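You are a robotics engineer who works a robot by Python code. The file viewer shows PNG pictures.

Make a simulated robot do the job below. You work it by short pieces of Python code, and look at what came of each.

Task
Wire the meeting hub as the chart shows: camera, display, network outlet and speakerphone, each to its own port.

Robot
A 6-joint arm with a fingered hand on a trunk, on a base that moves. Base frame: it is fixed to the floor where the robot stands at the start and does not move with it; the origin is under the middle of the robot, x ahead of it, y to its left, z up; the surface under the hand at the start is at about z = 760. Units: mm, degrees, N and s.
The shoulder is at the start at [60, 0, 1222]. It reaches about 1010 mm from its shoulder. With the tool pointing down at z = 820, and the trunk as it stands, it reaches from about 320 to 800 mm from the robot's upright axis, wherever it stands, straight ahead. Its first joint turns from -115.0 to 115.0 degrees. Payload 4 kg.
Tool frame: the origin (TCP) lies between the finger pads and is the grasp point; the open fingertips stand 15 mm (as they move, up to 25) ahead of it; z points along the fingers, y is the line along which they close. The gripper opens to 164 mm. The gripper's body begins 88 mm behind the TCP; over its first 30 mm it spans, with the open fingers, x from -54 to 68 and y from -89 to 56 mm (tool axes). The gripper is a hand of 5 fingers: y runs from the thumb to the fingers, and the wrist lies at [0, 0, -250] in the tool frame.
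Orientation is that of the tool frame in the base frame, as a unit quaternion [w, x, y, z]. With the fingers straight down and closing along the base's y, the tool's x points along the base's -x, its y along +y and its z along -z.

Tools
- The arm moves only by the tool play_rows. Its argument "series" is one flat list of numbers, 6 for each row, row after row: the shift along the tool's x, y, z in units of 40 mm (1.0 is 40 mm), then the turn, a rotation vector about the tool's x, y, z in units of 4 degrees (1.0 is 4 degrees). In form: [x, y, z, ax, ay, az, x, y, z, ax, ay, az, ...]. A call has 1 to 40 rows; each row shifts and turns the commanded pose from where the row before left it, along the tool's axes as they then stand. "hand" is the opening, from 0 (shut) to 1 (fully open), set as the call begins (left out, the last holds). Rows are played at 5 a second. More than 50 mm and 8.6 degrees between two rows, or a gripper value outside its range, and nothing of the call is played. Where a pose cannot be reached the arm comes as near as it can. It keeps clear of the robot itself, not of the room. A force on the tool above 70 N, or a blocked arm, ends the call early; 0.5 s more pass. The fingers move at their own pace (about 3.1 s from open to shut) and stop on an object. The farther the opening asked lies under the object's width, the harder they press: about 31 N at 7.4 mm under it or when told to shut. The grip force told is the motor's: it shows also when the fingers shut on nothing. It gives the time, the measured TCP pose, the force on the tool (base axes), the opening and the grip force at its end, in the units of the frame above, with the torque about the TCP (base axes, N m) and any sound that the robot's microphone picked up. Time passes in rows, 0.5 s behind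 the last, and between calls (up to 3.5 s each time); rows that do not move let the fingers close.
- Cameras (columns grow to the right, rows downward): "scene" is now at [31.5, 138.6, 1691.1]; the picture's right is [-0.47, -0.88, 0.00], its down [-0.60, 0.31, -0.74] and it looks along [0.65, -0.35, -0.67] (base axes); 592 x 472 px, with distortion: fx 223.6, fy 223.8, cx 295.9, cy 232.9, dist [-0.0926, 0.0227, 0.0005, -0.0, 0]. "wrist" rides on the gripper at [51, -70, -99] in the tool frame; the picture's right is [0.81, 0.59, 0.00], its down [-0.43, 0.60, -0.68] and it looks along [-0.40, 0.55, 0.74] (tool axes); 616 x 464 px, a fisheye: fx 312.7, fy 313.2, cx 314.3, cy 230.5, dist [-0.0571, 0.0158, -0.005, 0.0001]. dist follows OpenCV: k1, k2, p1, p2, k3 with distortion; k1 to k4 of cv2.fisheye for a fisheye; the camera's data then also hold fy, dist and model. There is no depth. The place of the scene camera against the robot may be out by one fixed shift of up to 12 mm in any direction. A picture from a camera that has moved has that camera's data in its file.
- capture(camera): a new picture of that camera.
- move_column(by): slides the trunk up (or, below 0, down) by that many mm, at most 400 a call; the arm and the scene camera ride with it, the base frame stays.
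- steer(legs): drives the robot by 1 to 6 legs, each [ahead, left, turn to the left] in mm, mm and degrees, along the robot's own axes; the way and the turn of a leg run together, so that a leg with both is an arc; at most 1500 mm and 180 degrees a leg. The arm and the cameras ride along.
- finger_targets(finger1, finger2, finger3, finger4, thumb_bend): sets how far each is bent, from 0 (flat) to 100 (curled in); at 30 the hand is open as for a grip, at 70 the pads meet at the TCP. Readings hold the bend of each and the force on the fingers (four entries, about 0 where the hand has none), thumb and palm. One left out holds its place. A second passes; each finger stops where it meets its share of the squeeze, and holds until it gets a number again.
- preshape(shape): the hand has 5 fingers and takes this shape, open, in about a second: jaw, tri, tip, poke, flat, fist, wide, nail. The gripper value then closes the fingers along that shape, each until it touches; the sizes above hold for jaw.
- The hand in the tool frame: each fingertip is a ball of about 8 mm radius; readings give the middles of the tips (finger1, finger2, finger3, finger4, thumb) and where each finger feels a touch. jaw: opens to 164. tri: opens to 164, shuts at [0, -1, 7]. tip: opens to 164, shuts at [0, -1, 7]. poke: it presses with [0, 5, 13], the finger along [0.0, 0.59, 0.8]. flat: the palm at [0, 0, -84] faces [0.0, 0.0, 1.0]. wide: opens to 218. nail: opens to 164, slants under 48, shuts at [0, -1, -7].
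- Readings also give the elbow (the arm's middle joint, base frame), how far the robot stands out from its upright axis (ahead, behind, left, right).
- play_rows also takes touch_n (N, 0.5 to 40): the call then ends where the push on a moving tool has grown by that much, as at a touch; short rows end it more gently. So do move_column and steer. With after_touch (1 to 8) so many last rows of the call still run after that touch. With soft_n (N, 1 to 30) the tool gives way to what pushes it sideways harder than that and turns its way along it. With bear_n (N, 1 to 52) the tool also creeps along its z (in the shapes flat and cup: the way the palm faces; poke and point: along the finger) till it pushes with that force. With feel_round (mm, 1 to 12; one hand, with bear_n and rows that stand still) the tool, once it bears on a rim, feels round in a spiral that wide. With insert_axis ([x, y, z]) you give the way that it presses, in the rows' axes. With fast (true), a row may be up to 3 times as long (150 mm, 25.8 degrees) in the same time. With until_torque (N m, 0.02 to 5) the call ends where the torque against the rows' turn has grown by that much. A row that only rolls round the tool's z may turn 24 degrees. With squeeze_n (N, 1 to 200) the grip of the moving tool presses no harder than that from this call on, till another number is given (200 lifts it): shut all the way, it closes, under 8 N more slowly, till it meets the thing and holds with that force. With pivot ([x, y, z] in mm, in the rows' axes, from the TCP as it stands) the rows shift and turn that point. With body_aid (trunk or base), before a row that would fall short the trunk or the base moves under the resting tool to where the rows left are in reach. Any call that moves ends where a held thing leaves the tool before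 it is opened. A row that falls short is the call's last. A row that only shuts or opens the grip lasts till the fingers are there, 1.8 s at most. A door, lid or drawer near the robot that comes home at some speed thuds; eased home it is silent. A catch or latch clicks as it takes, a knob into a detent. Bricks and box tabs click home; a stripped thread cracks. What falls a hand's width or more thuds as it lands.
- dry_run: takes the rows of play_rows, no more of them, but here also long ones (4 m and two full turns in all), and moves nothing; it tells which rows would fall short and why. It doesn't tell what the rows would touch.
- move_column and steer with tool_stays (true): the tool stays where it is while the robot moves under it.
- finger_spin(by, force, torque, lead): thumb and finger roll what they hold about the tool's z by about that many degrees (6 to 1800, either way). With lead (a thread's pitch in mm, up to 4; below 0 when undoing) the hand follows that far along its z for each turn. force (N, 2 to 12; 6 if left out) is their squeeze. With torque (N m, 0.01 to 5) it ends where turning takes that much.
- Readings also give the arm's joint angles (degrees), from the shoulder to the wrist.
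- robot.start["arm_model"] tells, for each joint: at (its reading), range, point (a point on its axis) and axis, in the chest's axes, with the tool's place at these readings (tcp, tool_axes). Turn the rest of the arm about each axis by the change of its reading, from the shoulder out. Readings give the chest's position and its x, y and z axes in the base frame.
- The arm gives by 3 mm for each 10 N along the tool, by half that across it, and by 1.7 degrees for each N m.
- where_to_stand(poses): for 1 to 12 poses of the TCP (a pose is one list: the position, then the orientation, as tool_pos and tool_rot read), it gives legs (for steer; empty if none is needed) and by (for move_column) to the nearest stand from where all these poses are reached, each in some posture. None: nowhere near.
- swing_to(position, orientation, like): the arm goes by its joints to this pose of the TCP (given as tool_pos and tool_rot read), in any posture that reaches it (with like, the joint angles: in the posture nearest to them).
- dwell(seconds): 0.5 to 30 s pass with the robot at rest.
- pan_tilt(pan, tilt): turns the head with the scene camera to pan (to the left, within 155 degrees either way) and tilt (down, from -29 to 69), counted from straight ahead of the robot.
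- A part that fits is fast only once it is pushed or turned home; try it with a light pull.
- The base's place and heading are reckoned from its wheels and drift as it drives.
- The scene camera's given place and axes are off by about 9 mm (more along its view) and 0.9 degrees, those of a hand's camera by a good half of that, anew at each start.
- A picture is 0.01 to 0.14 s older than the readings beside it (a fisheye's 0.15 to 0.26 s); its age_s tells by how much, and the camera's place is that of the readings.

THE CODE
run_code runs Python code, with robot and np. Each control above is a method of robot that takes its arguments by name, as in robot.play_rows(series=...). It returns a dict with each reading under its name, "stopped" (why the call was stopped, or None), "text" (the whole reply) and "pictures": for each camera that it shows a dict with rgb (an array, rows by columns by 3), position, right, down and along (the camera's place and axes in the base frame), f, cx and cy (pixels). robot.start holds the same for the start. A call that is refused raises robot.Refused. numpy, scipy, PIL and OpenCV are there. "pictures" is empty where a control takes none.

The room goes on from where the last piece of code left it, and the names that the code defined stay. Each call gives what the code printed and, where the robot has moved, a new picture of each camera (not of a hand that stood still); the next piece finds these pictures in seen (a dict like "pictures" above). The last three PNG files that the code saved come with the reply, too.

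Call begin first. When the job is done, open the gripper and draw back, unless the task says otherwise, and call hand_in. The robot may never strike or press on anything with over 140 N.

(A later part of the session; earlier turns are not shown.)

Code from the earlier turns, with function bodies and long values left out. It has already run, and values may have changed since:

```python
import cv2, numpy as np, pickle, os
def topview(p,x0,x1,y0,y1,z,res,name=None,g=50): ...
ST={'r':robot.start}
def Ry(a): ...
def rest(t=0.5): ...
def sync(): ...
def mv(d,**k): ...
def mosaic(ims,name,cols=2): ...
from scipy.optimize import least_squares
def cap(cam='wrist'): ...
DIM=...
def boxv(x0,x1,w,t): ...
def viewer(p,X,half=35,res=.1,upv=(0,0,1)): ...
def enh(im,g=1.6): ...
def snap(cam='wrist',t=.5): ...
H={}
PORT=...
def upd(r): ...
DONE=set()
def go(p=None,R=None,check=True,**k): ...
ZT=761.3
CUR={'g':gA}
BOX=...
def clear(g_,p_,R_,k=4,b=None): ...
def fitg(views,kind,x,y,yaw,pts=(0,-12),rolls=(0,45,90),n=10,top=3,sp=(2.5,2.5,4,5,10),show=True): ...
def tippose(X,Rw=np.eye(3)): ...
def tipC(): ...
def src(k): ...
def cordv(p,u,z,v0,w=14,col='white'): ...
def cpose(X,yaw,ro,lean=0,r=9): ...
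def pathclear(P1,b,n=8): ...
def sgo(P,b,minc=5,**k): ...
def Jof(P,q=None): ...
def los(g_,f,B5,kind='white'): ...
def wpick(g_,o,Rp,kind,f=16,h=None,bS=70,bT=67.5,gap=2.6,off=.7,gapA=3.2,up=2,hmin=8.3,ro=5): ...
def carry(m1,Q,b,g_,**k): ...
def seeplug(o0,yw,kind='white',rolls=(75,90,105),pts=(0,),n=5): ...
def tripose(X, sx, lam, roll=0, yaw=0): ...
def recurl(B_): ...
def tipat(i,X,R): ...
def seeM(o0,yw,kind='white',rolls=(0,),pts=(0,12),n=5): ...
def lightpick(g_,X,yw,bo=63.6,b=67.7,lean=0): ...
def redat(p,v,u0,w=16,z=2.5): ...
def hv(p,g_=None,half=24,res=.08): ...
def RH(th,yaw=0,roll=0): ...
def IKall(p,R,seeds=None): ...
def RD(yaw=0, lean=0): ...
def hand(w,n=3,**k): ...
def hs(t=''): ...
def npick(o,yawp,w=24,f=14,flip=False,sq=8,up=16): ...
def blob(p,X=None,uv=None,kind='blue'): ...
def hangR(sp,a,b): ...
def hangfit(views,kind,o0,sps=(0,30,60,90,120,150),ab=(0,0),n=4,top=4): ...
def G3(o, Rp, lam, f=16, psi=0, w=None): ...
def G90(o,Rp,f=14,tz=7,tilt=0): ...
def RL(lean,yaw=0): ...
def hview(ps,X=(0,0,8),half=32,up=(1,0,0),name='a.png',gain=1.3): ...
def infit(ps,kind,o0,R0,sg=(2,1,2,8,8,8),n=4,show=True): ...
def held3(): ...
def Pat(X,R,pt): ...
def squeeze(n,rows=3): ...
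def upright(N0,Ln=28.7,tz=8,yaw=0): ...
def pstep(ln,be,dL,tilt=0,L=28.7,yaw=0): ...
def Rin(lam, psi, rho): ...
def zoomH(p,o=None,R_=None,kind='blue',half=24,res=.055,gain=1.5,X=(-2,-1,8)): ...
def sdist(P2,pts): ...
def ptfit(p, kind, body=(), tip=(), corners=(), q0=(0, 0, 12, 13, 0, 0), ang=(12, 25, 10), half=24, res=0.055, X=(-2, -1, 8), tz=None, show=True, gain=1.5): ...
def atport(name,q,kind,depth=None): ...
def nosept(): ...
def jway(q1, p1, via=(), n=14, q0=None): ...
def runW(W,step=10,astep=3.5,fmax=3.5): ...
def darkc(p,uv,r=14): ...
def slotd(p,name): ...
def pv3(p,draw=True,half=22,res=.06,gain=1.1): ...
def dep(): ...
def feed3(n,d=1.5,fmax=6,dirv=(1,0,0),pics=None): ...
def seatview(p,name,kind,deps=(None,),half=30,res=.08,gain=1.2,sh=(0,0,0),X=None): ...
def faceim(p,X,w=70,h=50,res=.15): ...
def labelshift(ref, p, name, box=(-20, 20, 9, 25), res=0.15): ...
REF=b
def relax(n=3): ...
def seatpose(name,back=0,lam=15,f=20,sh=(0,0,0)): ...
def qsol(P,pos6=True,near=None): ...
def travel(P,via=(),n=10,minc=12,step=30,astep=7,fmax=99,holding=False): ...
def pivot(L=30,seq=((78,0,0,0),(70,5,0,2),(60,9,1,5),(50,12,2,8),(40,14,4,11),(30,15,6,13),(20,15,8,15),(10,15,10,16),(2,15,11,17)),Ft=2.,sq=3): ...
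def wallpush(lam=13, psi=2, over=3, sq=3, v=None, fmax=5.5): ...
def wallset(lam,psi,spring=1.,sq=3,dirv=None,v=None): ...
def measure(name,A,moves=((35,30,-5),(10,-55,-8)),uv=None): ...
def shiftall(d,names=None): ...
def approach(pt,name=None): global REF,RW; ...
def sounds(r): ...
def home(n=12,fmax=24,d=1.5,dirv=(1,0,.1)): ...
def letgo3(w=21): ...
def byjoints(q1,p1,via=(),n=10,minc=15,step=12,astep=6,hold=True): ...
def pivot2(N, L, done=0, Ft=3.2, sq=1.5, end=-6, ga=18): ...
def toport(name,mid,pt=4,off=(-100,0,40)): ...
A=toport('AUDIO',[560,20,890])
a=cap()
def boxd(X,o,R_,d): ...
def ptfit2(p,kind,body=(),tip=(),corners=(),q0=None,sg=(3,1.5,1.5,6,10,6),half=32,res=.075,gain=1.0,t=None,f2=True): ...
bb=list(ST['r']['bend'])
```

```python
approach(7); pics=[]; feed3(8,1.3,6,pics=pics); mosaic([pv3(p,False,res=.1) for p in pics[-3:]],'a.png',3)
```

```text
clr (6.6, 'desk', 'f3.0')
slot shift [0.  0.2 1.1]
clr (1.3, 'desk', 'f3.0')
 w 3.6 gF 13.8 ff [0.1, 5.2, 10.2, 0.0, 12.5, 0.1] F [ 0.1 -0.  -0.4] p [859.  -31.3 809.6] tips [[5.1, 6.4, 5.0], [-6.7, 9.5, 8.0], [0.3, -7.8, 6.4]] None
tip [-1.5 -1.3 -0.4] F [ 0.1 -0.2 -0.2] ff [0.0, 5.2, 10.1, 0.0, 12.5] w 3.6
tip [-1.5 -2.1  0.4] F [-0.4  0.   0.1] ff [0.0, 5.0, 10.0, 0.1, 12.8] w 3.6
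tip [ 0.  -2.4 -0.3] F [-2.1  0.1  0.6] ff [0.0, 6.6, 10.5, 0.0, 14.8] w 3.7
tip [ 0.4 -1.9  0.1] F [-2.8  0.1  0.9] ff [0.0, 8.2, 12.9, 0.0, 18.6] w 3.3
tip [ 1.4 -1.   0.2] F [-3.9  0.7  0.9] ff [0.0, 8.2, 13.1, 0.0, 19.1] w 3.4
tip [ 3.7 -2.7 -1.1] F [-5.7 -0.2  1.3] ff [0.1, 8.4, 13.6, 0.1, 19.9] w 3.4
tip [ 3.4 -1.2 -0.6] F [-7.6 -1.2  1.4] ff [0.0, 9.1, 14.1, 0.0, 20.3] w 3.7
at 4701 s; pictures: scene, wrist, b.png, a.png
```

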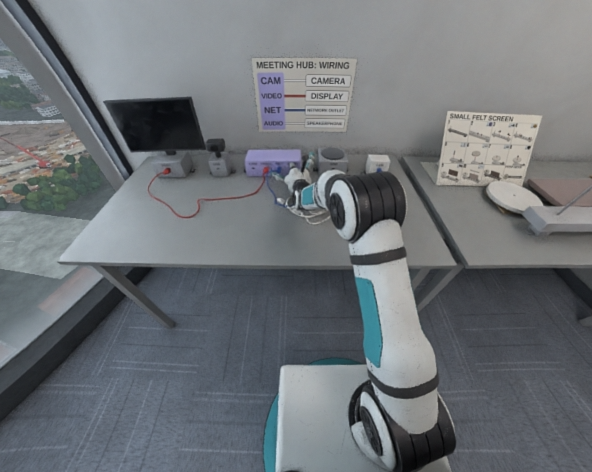

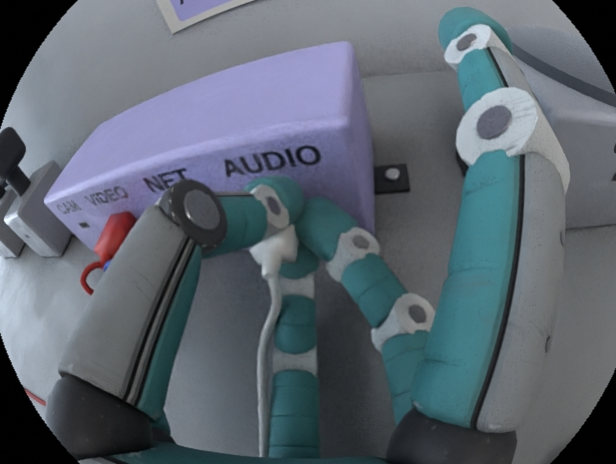

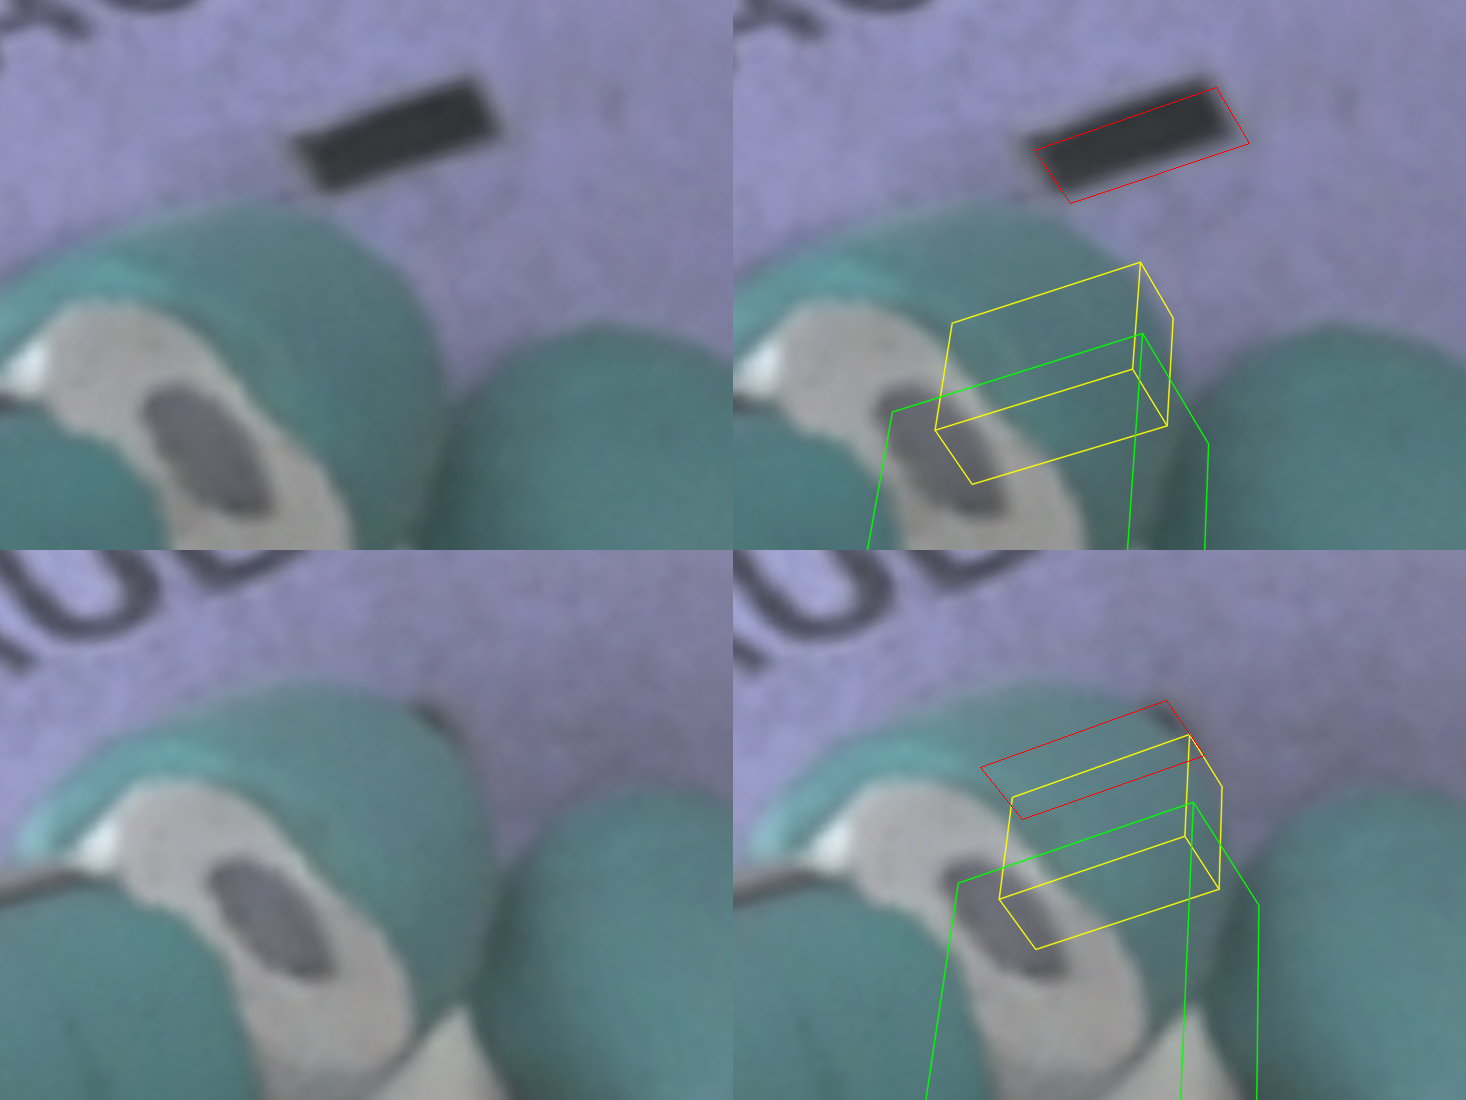

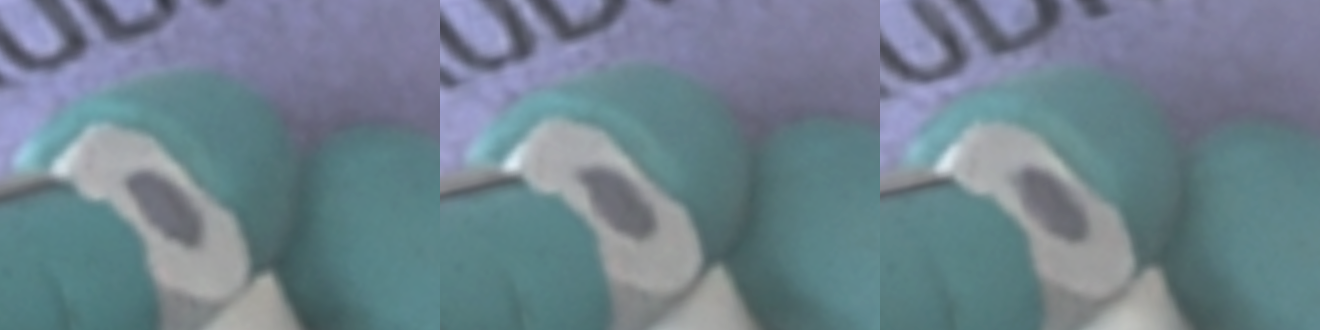

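```python
print(home(n=5,fmax=12.5,d=1.3,dirv=(1,0,.05))); a=cap(); sh,sc=labelshift(REF,a,'AUDIO',box=(-25,25,12,25)); print(sh,sc); mosaic(seatview(a,'AUDIO','white',(5,0),res=.1,sh=sh,gain=1),'a.png',3); print(ST['r']['fingertips'])
```

```text
tip [ 4.8 -1.9  0. ] F [-9.8 -1.4  0.7] ff [0.1, 9.4, 14.8, 0.0, 20.1] w 3.8
tip [ 4.9 -1.9  0. ] F [-9.8 -1.9  0.7] ff [0.0, 9.4, 14.8, 0.0, 20.2] w 3.8
tip [ 6.4 -0.8 -0.6] F [-12.   -2.1   0.7] ff [0.0, 10.1, 15.4, 0.1, 20.7] w 3.8
tip [ 7.9 -1.  -0.2] F [-10.   -0.9  -0.1] ff [0.0, 9.5, 15.2, 0.0, 20.0] w 3.8
   SOUND ['heard: snap']
tip [ 9.  -1.3 -0.5] F [-9.6 -1.6  0.3] ff [0.0, 9.6, 15.1, 0.0, 20.1] w 3.8
after [-12.2  -1.6   0.4]
True
[ 0.  -1.5  0.6] 0.8757403
[[88.7, -29.2, 4.8], [4.5, 5.1, 5.3], [-7.2, 10.7, 7.3], [-89.7, -28.6, 5.3], [0.2, -6.7, 5.5]]
at 4708 s; pictures: scene, wrist, a.png
```

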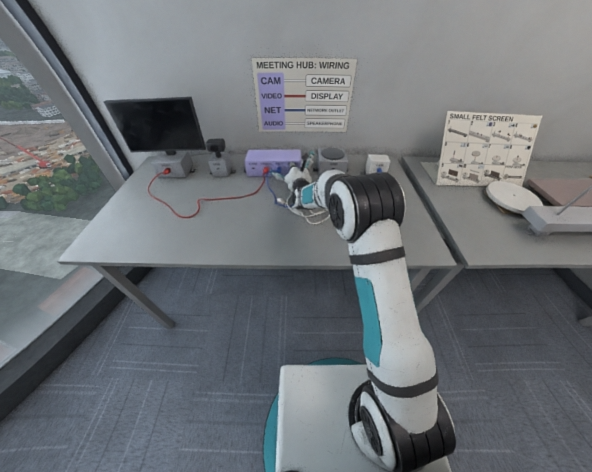

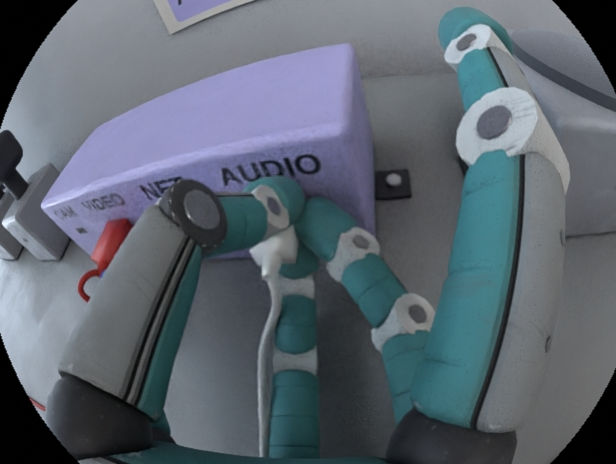

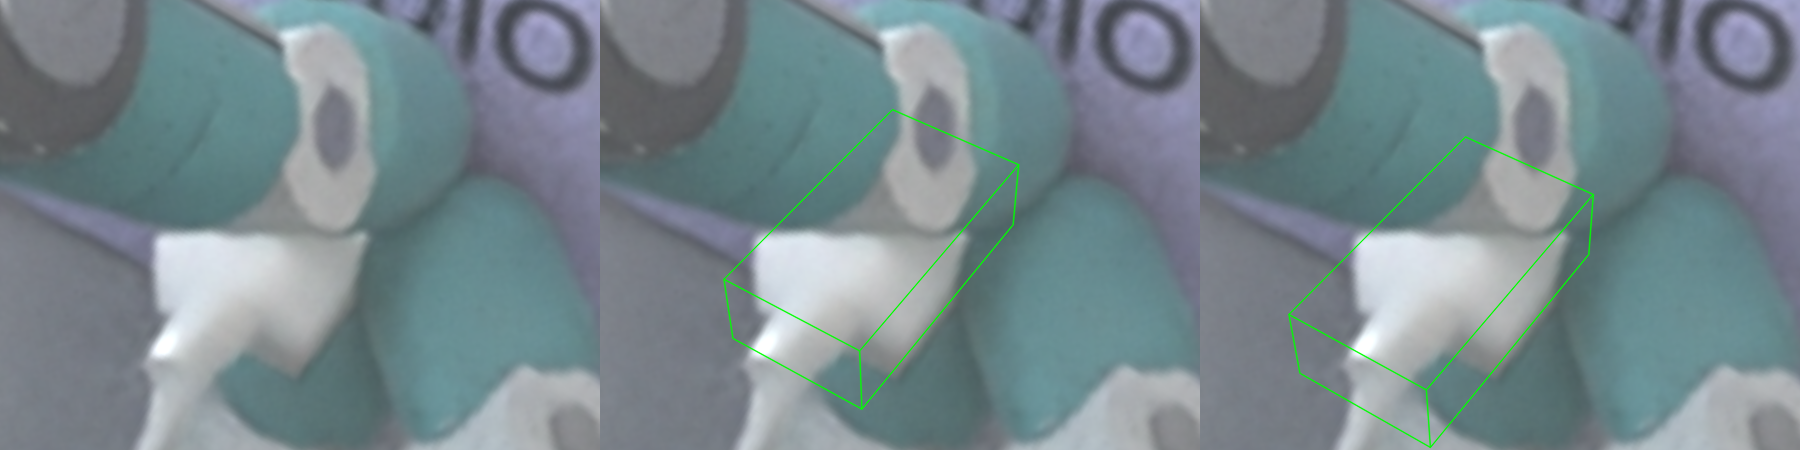

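```python
DONE.add('AUDIO')
def letgo3(w=15):
    relax(4); squeeze(5,3); relax(2); hand(w,4); rest(.5); hs('open')
    mv([-22,0,2],step=3,show=False); a=snap(); hs(); mv([-40,0,10],step=5,touch_n=4,show=False); b=snap(); hs(); return a,b
a,b=letgo3(); mosaic([a['rgb'],b['rgb']],'b.png',2)
```

```text
relaxed [ 0.3 -0.7 -0.8]
relaxed [-1.  -0.6 -0.5]
open w 14.5 gF 0.0 ff [0.0, 0.0, 3.2, 0.1, 1.8, 0.1] F [-0.3 -0.   1.8] p [869.6 -31.1 809.2] tips [[8.7, 12.0, 6.1], [-8.8, 11.6, 5.8], [0.0, -15.7, 7.0]] None
 w 15.3 gF 0.1 ff [0.1, 0.0, 0.6, 0.0, 0.0, 0.0] F [ 0.  -0.3  0.8] p [849.7 -31.2 810.5] tips [[8.7, 12.0, 6.1], [-9.3, 13.1, 7.4], [0.4, -15.5, 6.2]] None
 w 15.5 gF 0.1 ff [0.0, 0.0, 0.0, 0.0, 0.0, 0.0] F [ 0.  -0.2 -0.3] p [809.9 -30.4 820.2] tips [[8.7, 12.0, 6.1], [-9.1, 11.7, 6.2], [0.4, -15.5, 6.2]] None
at 4722 s; pictures: scene, wrist, b.png
```

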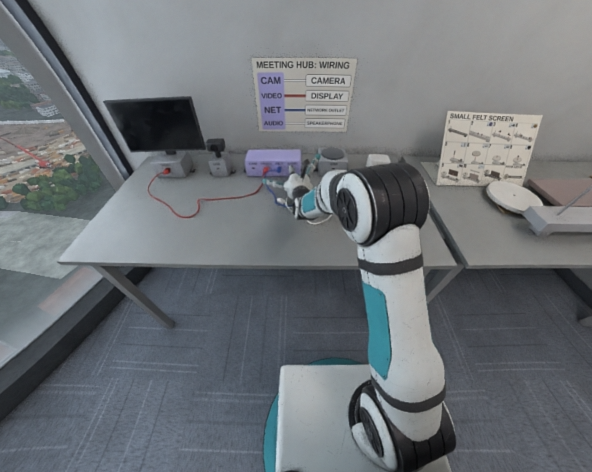

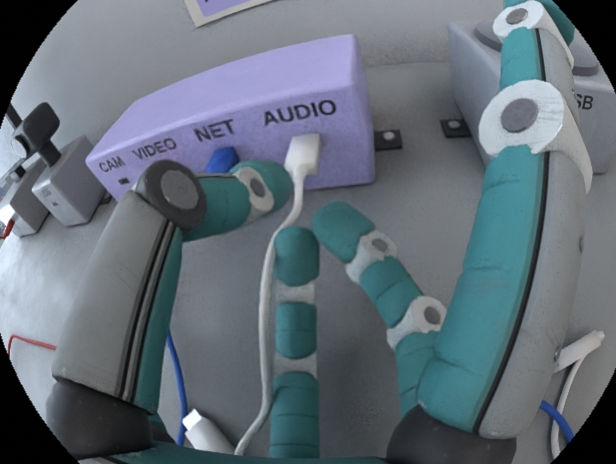

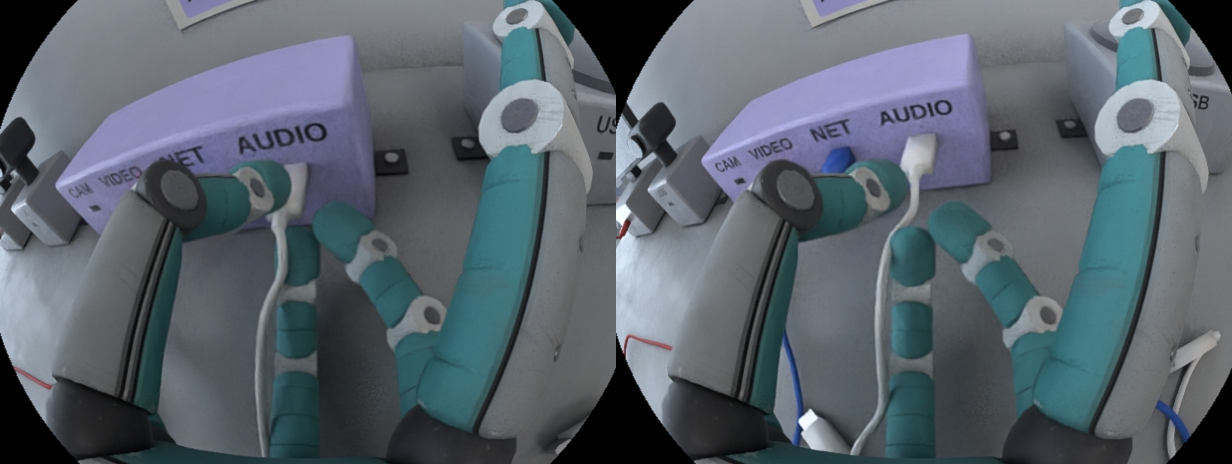

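```python
mv([-25,-25,12],step=6,show=False); mv([-30,-10,60],step=15,show=False); byjoints([0,68,15],[630,-90,890],n=12,step=25,astep=7,hold=False)
hand(110,6); go([630,-90,880],RD(0,10),show=False); A=snap(t=.8)
topview(A,520,900,-300,130,ZT+4,.42,'a.png');
```

```text
J [-12.  19.   0.  83.   0.  68.  15.]
at 4740 s; pictures: scene, wrist, a.png
```

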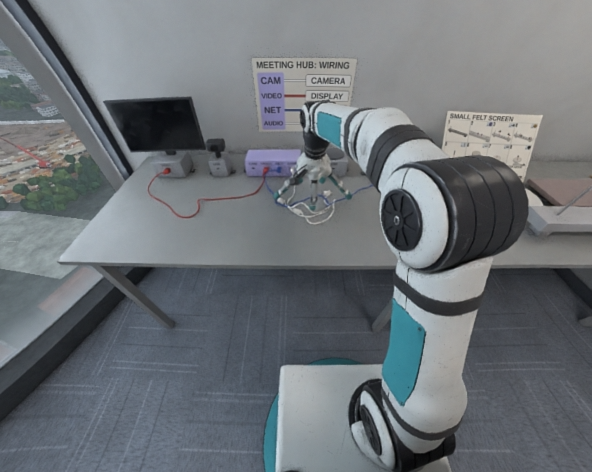

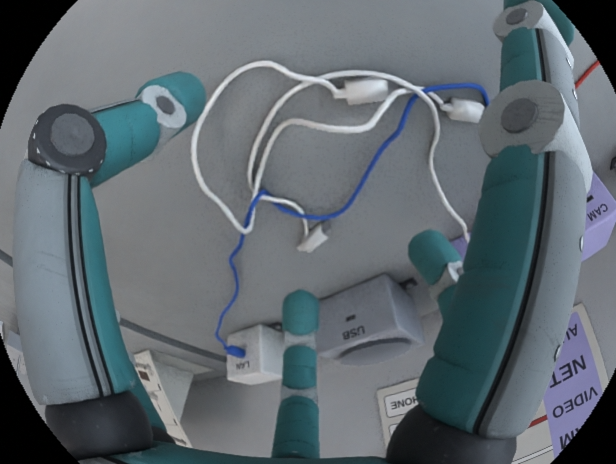

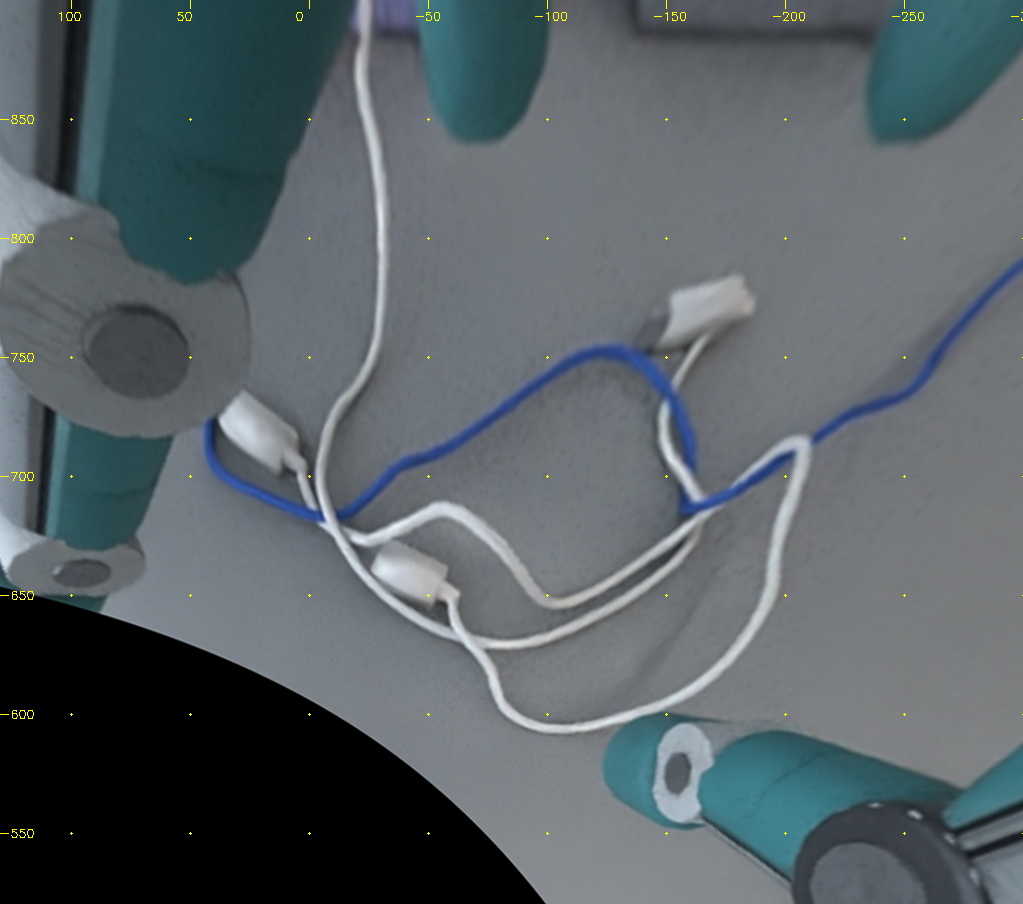

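```python
r=upd(robot.move_column(by=75,tool_stays=True)); rest(.5); sync(); hand(70,5); bb=[0,53,53,0,53]
sgo((np.array([762,-175,835.]),RD(15,4)),bb,step=15,astep=7); B=snap(t=.7); sgo((np.array([768,-165,803.]),RD(20,0)),bb,step=10); C=snap(t=.7); print(ST['r']['joint angles'])
mosaic([topview(p,715,810,-215,-115,ZT+7,.18,g=20) for p in (B,C)],'b.png',2)
o,R_=fitg([B,C],'white',760,-150,108,pts=(0,-10),rolls=(30,60,90,120),n=4,top=5); print(o,R_.round(2))
```

```text
clr (54.7, 'spk', 'f3.1')
clr (26.7, 'desk', 'f2.tip')
[-4.6, 57.2, 0.0, 44.2, 0.0, 78.3, -15.6]
1826 73 [ 760.1 -148.3   96.2  -11.3   45.1   -0.1]
1797 73 [ 759.8 -148.4   98.2   -8.    45.4    0.2]
1772 72 [ 760.1 -148.3   95.5  -12.    43.8   -0.2]
1760 71 [ 759.6 -148.3   97.   -10.    44.8    0.4]
1681 69 [ 759.7 -148.3   97.1   -9.7   44.8    0.3]
[ 760.06 -148.28  769.5 ] [[-0.11 -0.72  0.69]
 [ 0.97  0.06  0.21]
 [-0.2   0.69  0.69]]
at 4750 s; pictures: scene, wrist, b.png, a.png
```

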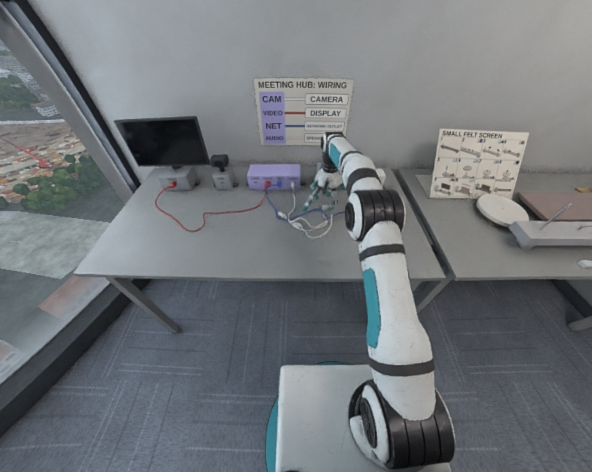

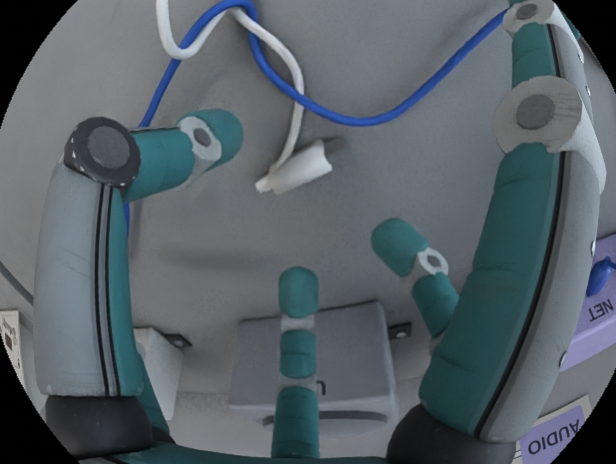

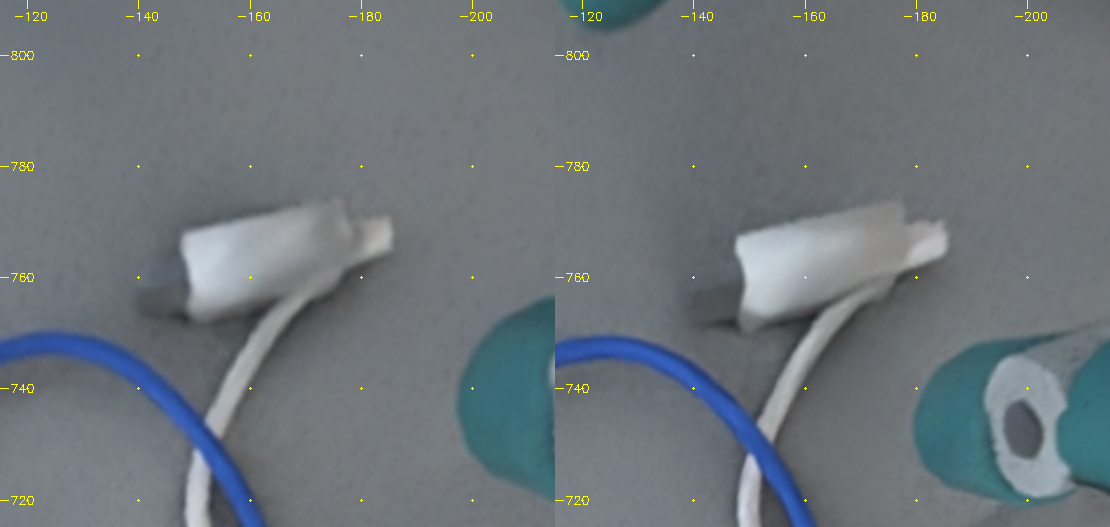

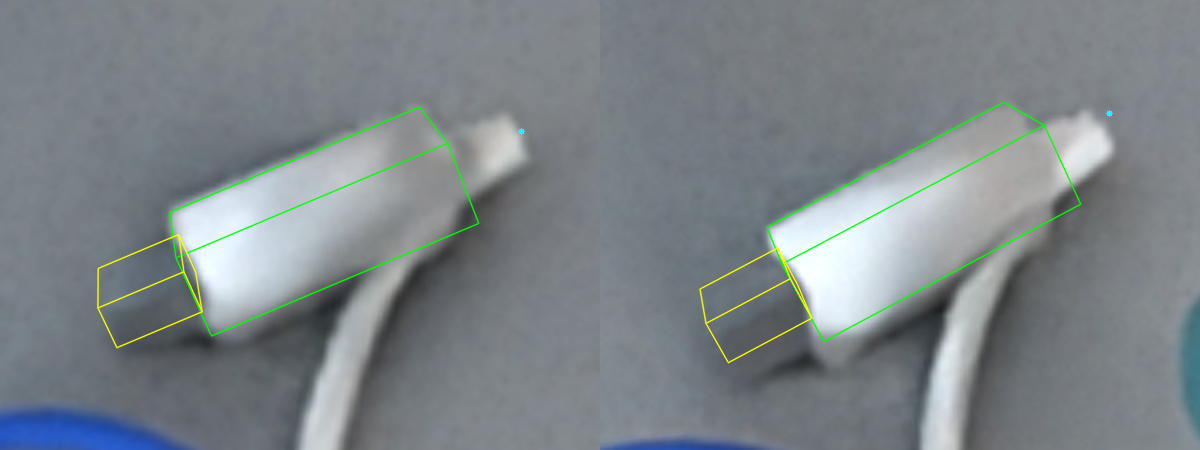

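```python
import time,inspect
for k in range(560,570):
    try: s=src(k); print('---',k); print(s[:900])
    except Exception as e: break
A=snap(t=.6); hs(); print(ST['r']['joint angles'])
topview(A,640,900,-290,-10,ZT+4,.27,'a.png'); mosaic([A['rgb']],'b.png',1)
```

```text
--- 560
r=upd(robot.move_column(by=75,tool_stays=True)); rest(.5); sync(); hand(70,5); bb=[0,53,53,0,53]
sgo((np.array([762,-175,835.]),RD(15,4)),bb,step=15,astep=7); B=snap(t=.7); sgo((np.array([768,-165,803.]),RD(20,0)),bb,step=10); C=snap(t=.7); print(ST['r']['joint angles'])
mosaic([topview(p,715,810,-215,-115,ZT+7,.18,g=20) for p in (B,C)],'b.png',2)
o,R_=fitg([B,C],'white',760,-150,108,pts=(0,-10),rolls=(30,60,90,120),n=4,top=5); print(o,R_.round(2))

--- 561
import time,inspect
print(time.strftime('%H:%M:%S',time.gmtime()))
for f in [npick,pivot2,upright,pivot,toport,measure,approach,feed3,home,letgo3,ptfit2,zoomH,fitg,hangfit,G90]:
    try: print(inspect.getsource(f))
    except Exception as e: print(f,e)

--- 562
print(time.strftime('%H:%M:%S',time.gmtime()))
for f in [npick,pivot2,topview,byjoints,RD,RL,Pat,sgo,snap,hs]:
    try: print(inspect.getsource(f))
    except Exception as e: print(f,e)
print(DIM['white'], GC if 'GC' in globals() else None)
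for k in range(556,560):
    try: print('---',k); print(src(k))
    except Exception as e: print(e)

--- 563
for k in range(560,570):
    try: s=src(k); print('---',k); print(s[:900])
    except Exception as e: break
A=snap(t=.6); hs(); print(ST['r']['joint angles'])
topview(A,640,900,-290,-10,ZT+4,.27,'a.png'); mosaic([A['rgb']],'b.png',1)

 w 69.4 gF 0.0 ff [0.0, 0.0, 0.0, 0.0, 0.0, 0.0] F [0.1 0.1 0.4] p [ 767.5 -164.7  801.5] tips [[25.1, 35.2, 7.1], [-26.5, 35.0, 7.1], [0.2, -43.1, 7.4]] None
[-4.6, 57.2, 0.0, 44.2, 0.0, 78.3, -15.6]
at 4750 s; pictures: scene, wrist, a.png, b.png
```

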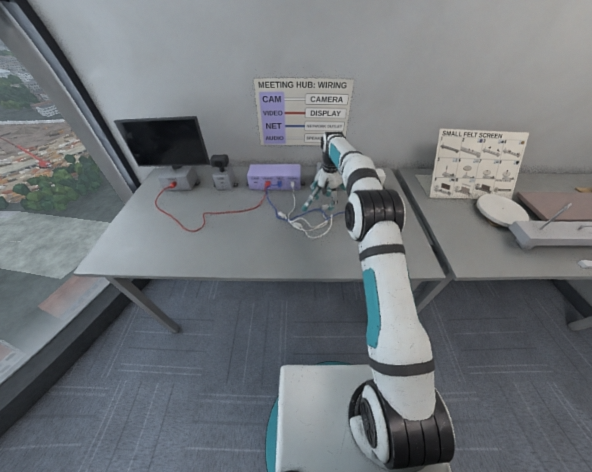

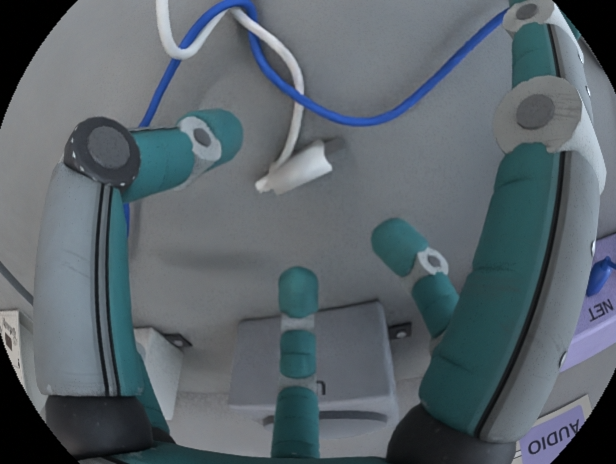

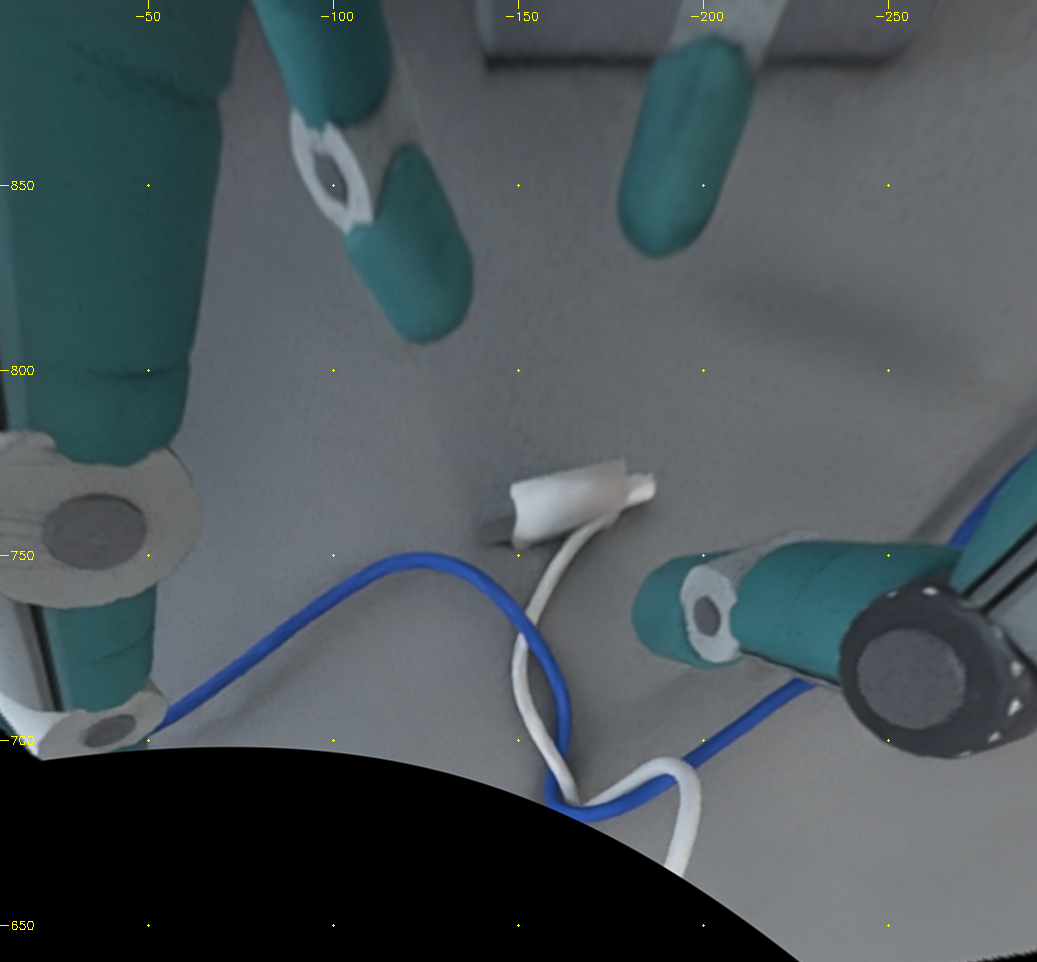

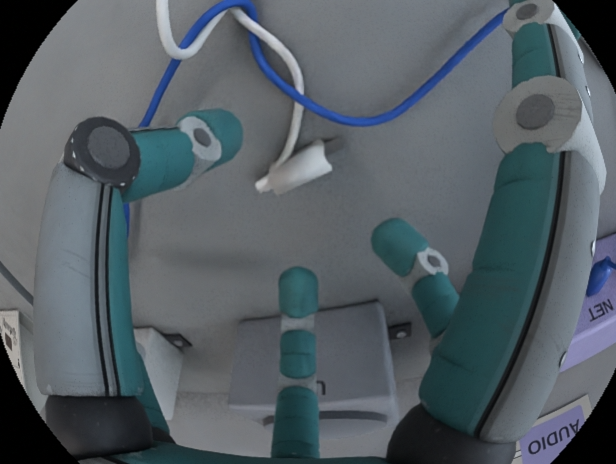

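```python
print(BOX)
mv([0,0,40],step=15,show=False); hand(130,6); go([660,-130,850],RD(0,10),show=False,step=25); A=snap(t=.7)
topview(A,560,860,-260,80,ZT+3,.33,'a.png'); 
go([700,-70,850],RD(0,25),show=False,step=25); B=snap(t=.7)
topview(B,560,860,-260,80,ZT+3,.33,'b.png');
```

```text
{'hub': ([887.5, -54, 761.3], [968, 176, 841]), 'cambase': ([883.5, 267, 761.3], [950, 332, 841]), 'camhead': ([897, 260, 872], [945, 333, 912]), 'neck': ([905, 290, 761.3], [930, 310, 880]), 'disp': ([883, 460, 761.3], [970, 600, 841]), 'screen': ([905, 345, 858], [935, 720, 1100]), 'spk': ([882, -250, 761.3], [975, -153, 850]), 'lan': ([887, -440, 761.3], [960, -358, 845]), 'wall': ([1005, -900, 0], [1100, 900, 2000]), 'desk': ([419, -530, 733], [1005, 750, 761.3]), 'redplug': ([848, 78, 798], [886, 100, 811]), 'blueplug': ([850, 26, 797], [887, 41, 811])}
Traceback (most recent call last):
  File "code564", line 2, in <module>
    mv([0,0,40],step=15,show=False); hand(130,6); go([660,-130,850],RD(0,10),show=False,step=25); A=snap(t=.7)
    ~~^^^^^^^^^^^^^^^^^^^^^^^^^^^^^
  File "code77", line 5, in go
    if check and (np.linalg.norm(p_-CMD['p'])>25 or np.linalg.norm(rv(R_@CMD['R'].T))>8): ok(dry(p_,R_))
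                                                                                          ~~^^^^^^^^^^^^
  File "code64", line 3, in ok
    if 'every row' not in t: raise RuntimeError(t)
                             ^^^^^^^^^^^^^^^^^^^^^
RuntimeError: would fall short: row 1 (row 1: joint 5 at its end (1 is at the shoulder); short by 11.0 mm and 1.0 degrees; the last pose is in reach with the trunk moved by 50.0 mm; with body_aid the robot looks for a place from which the rows are in reach)
at 4750 s; pictures: scene, wrist
```

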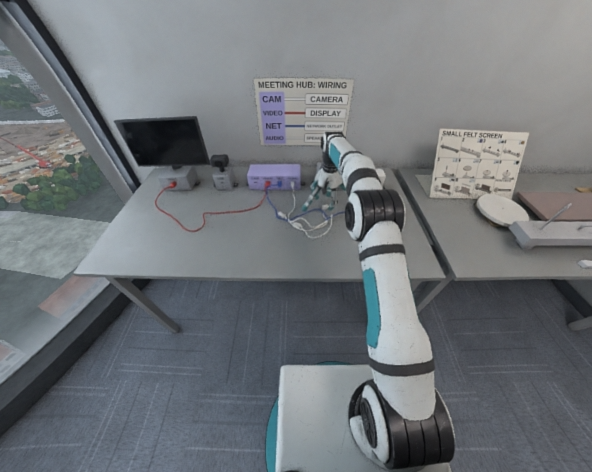

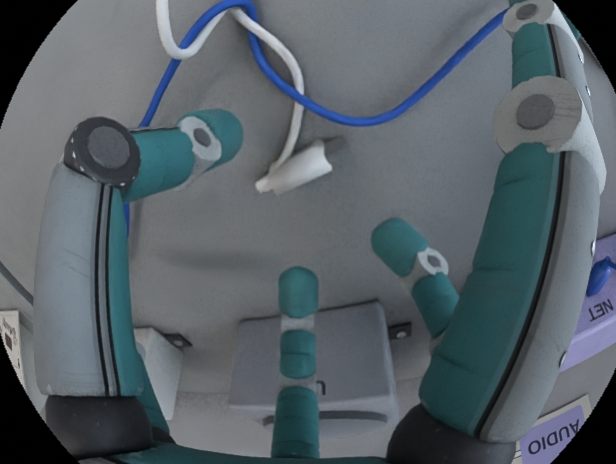

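```python
go([720,-150,835],RD(10,10),show=False,step=20); hand(130,6); go([640,-120,860],RD(0,10),show=False,step=25); A=snap(t=.7)
topview(A,560,860,-260,80,ZT+3,.33,'a.png'); 
go([700,-70,850],RD(0,25),show=False,step=25); B=snap(t=.7)
topview(B,560,860,-260,80,ZT+3,.33,'b.png');
```

```text
at 4758 s; pictures: scene, wrist, a.png, b.png
```

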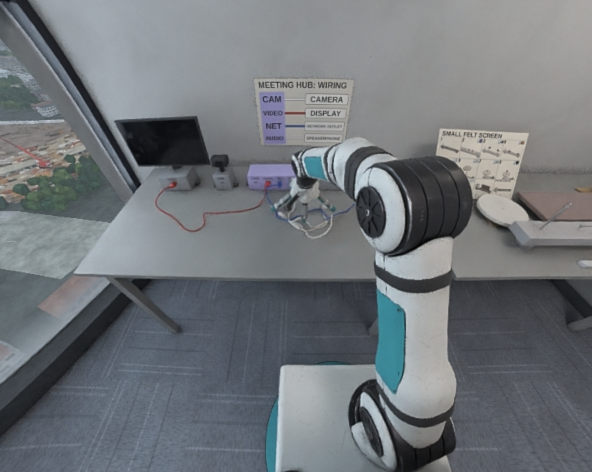

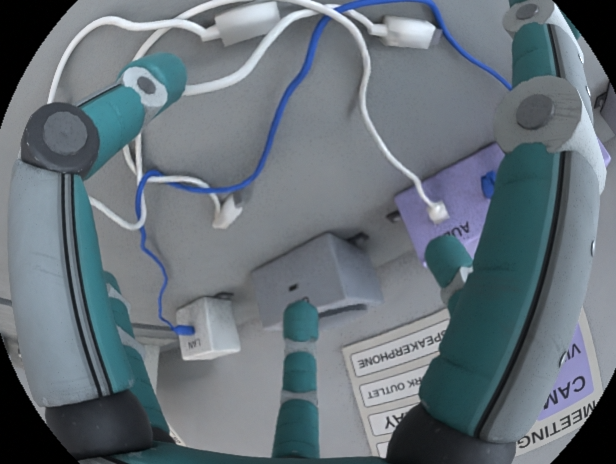

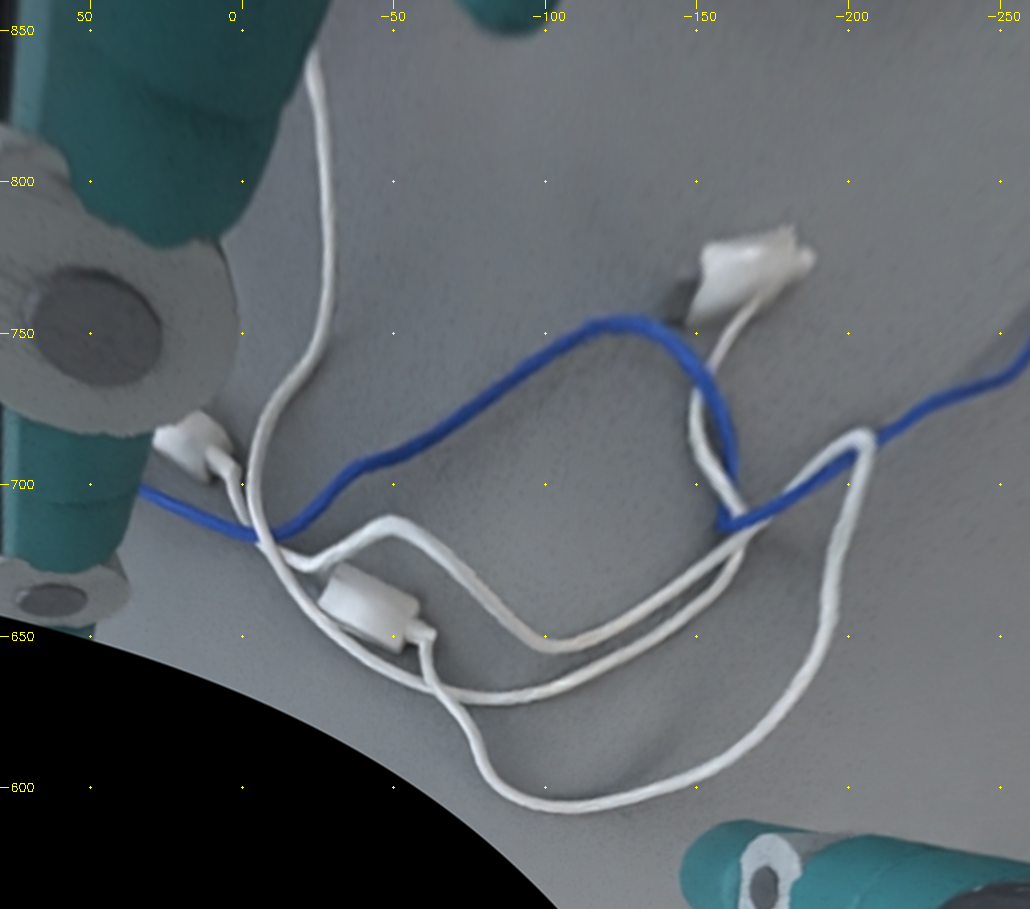

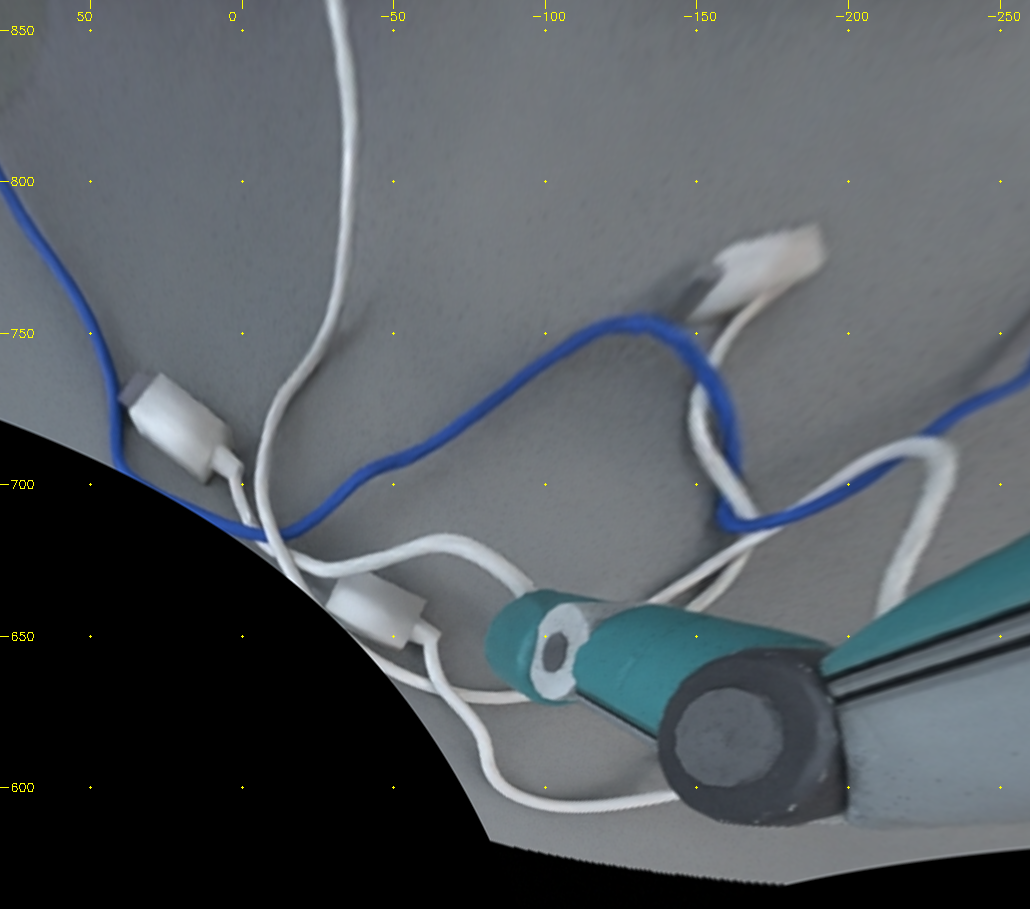

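```python
X=np.array([762,-160,769.])
mosaic([enh(viewer(p,X,28,.1)[0],1.2) for p in (A,B,C)],'b.png',3)
o,R_=fitg([A,B,C],'white',760,-149,100,pts=(-5,-15),rolls=(45,70,90,110,135),n=4,top=5); print(o,R_.round(2))
print([p['position'].round() for p in (A,B,C)])
```

```text
1939 72 [ 759.5 -147.7   99.    -5.4   77.6    0.1]
1822 68 [ 759.5 -147.5   99.    -5.1   77.2    0.2]
1743 66 [ 759.5 -147.5   99.4   -4.3   78.     0.3]
1727 65 [ 759.1 -147.6  100.1   -3.9   79.8    0.5]
1553 59 [ 759.3 -147.4  100.5   -2.7   81.5    0.2]
[ 759.53 -147.66  769.71] [[-0.16 -0.23  0.96]
 [ 0.98  0.06  0.17]
 [-0.09  0.97  0.21]]
[array([567., -67., 940.]), array([606., -15., 907.]), array([ 692., -135.,  892.])]
at 4758 s; pictures: b.png, a.png
```

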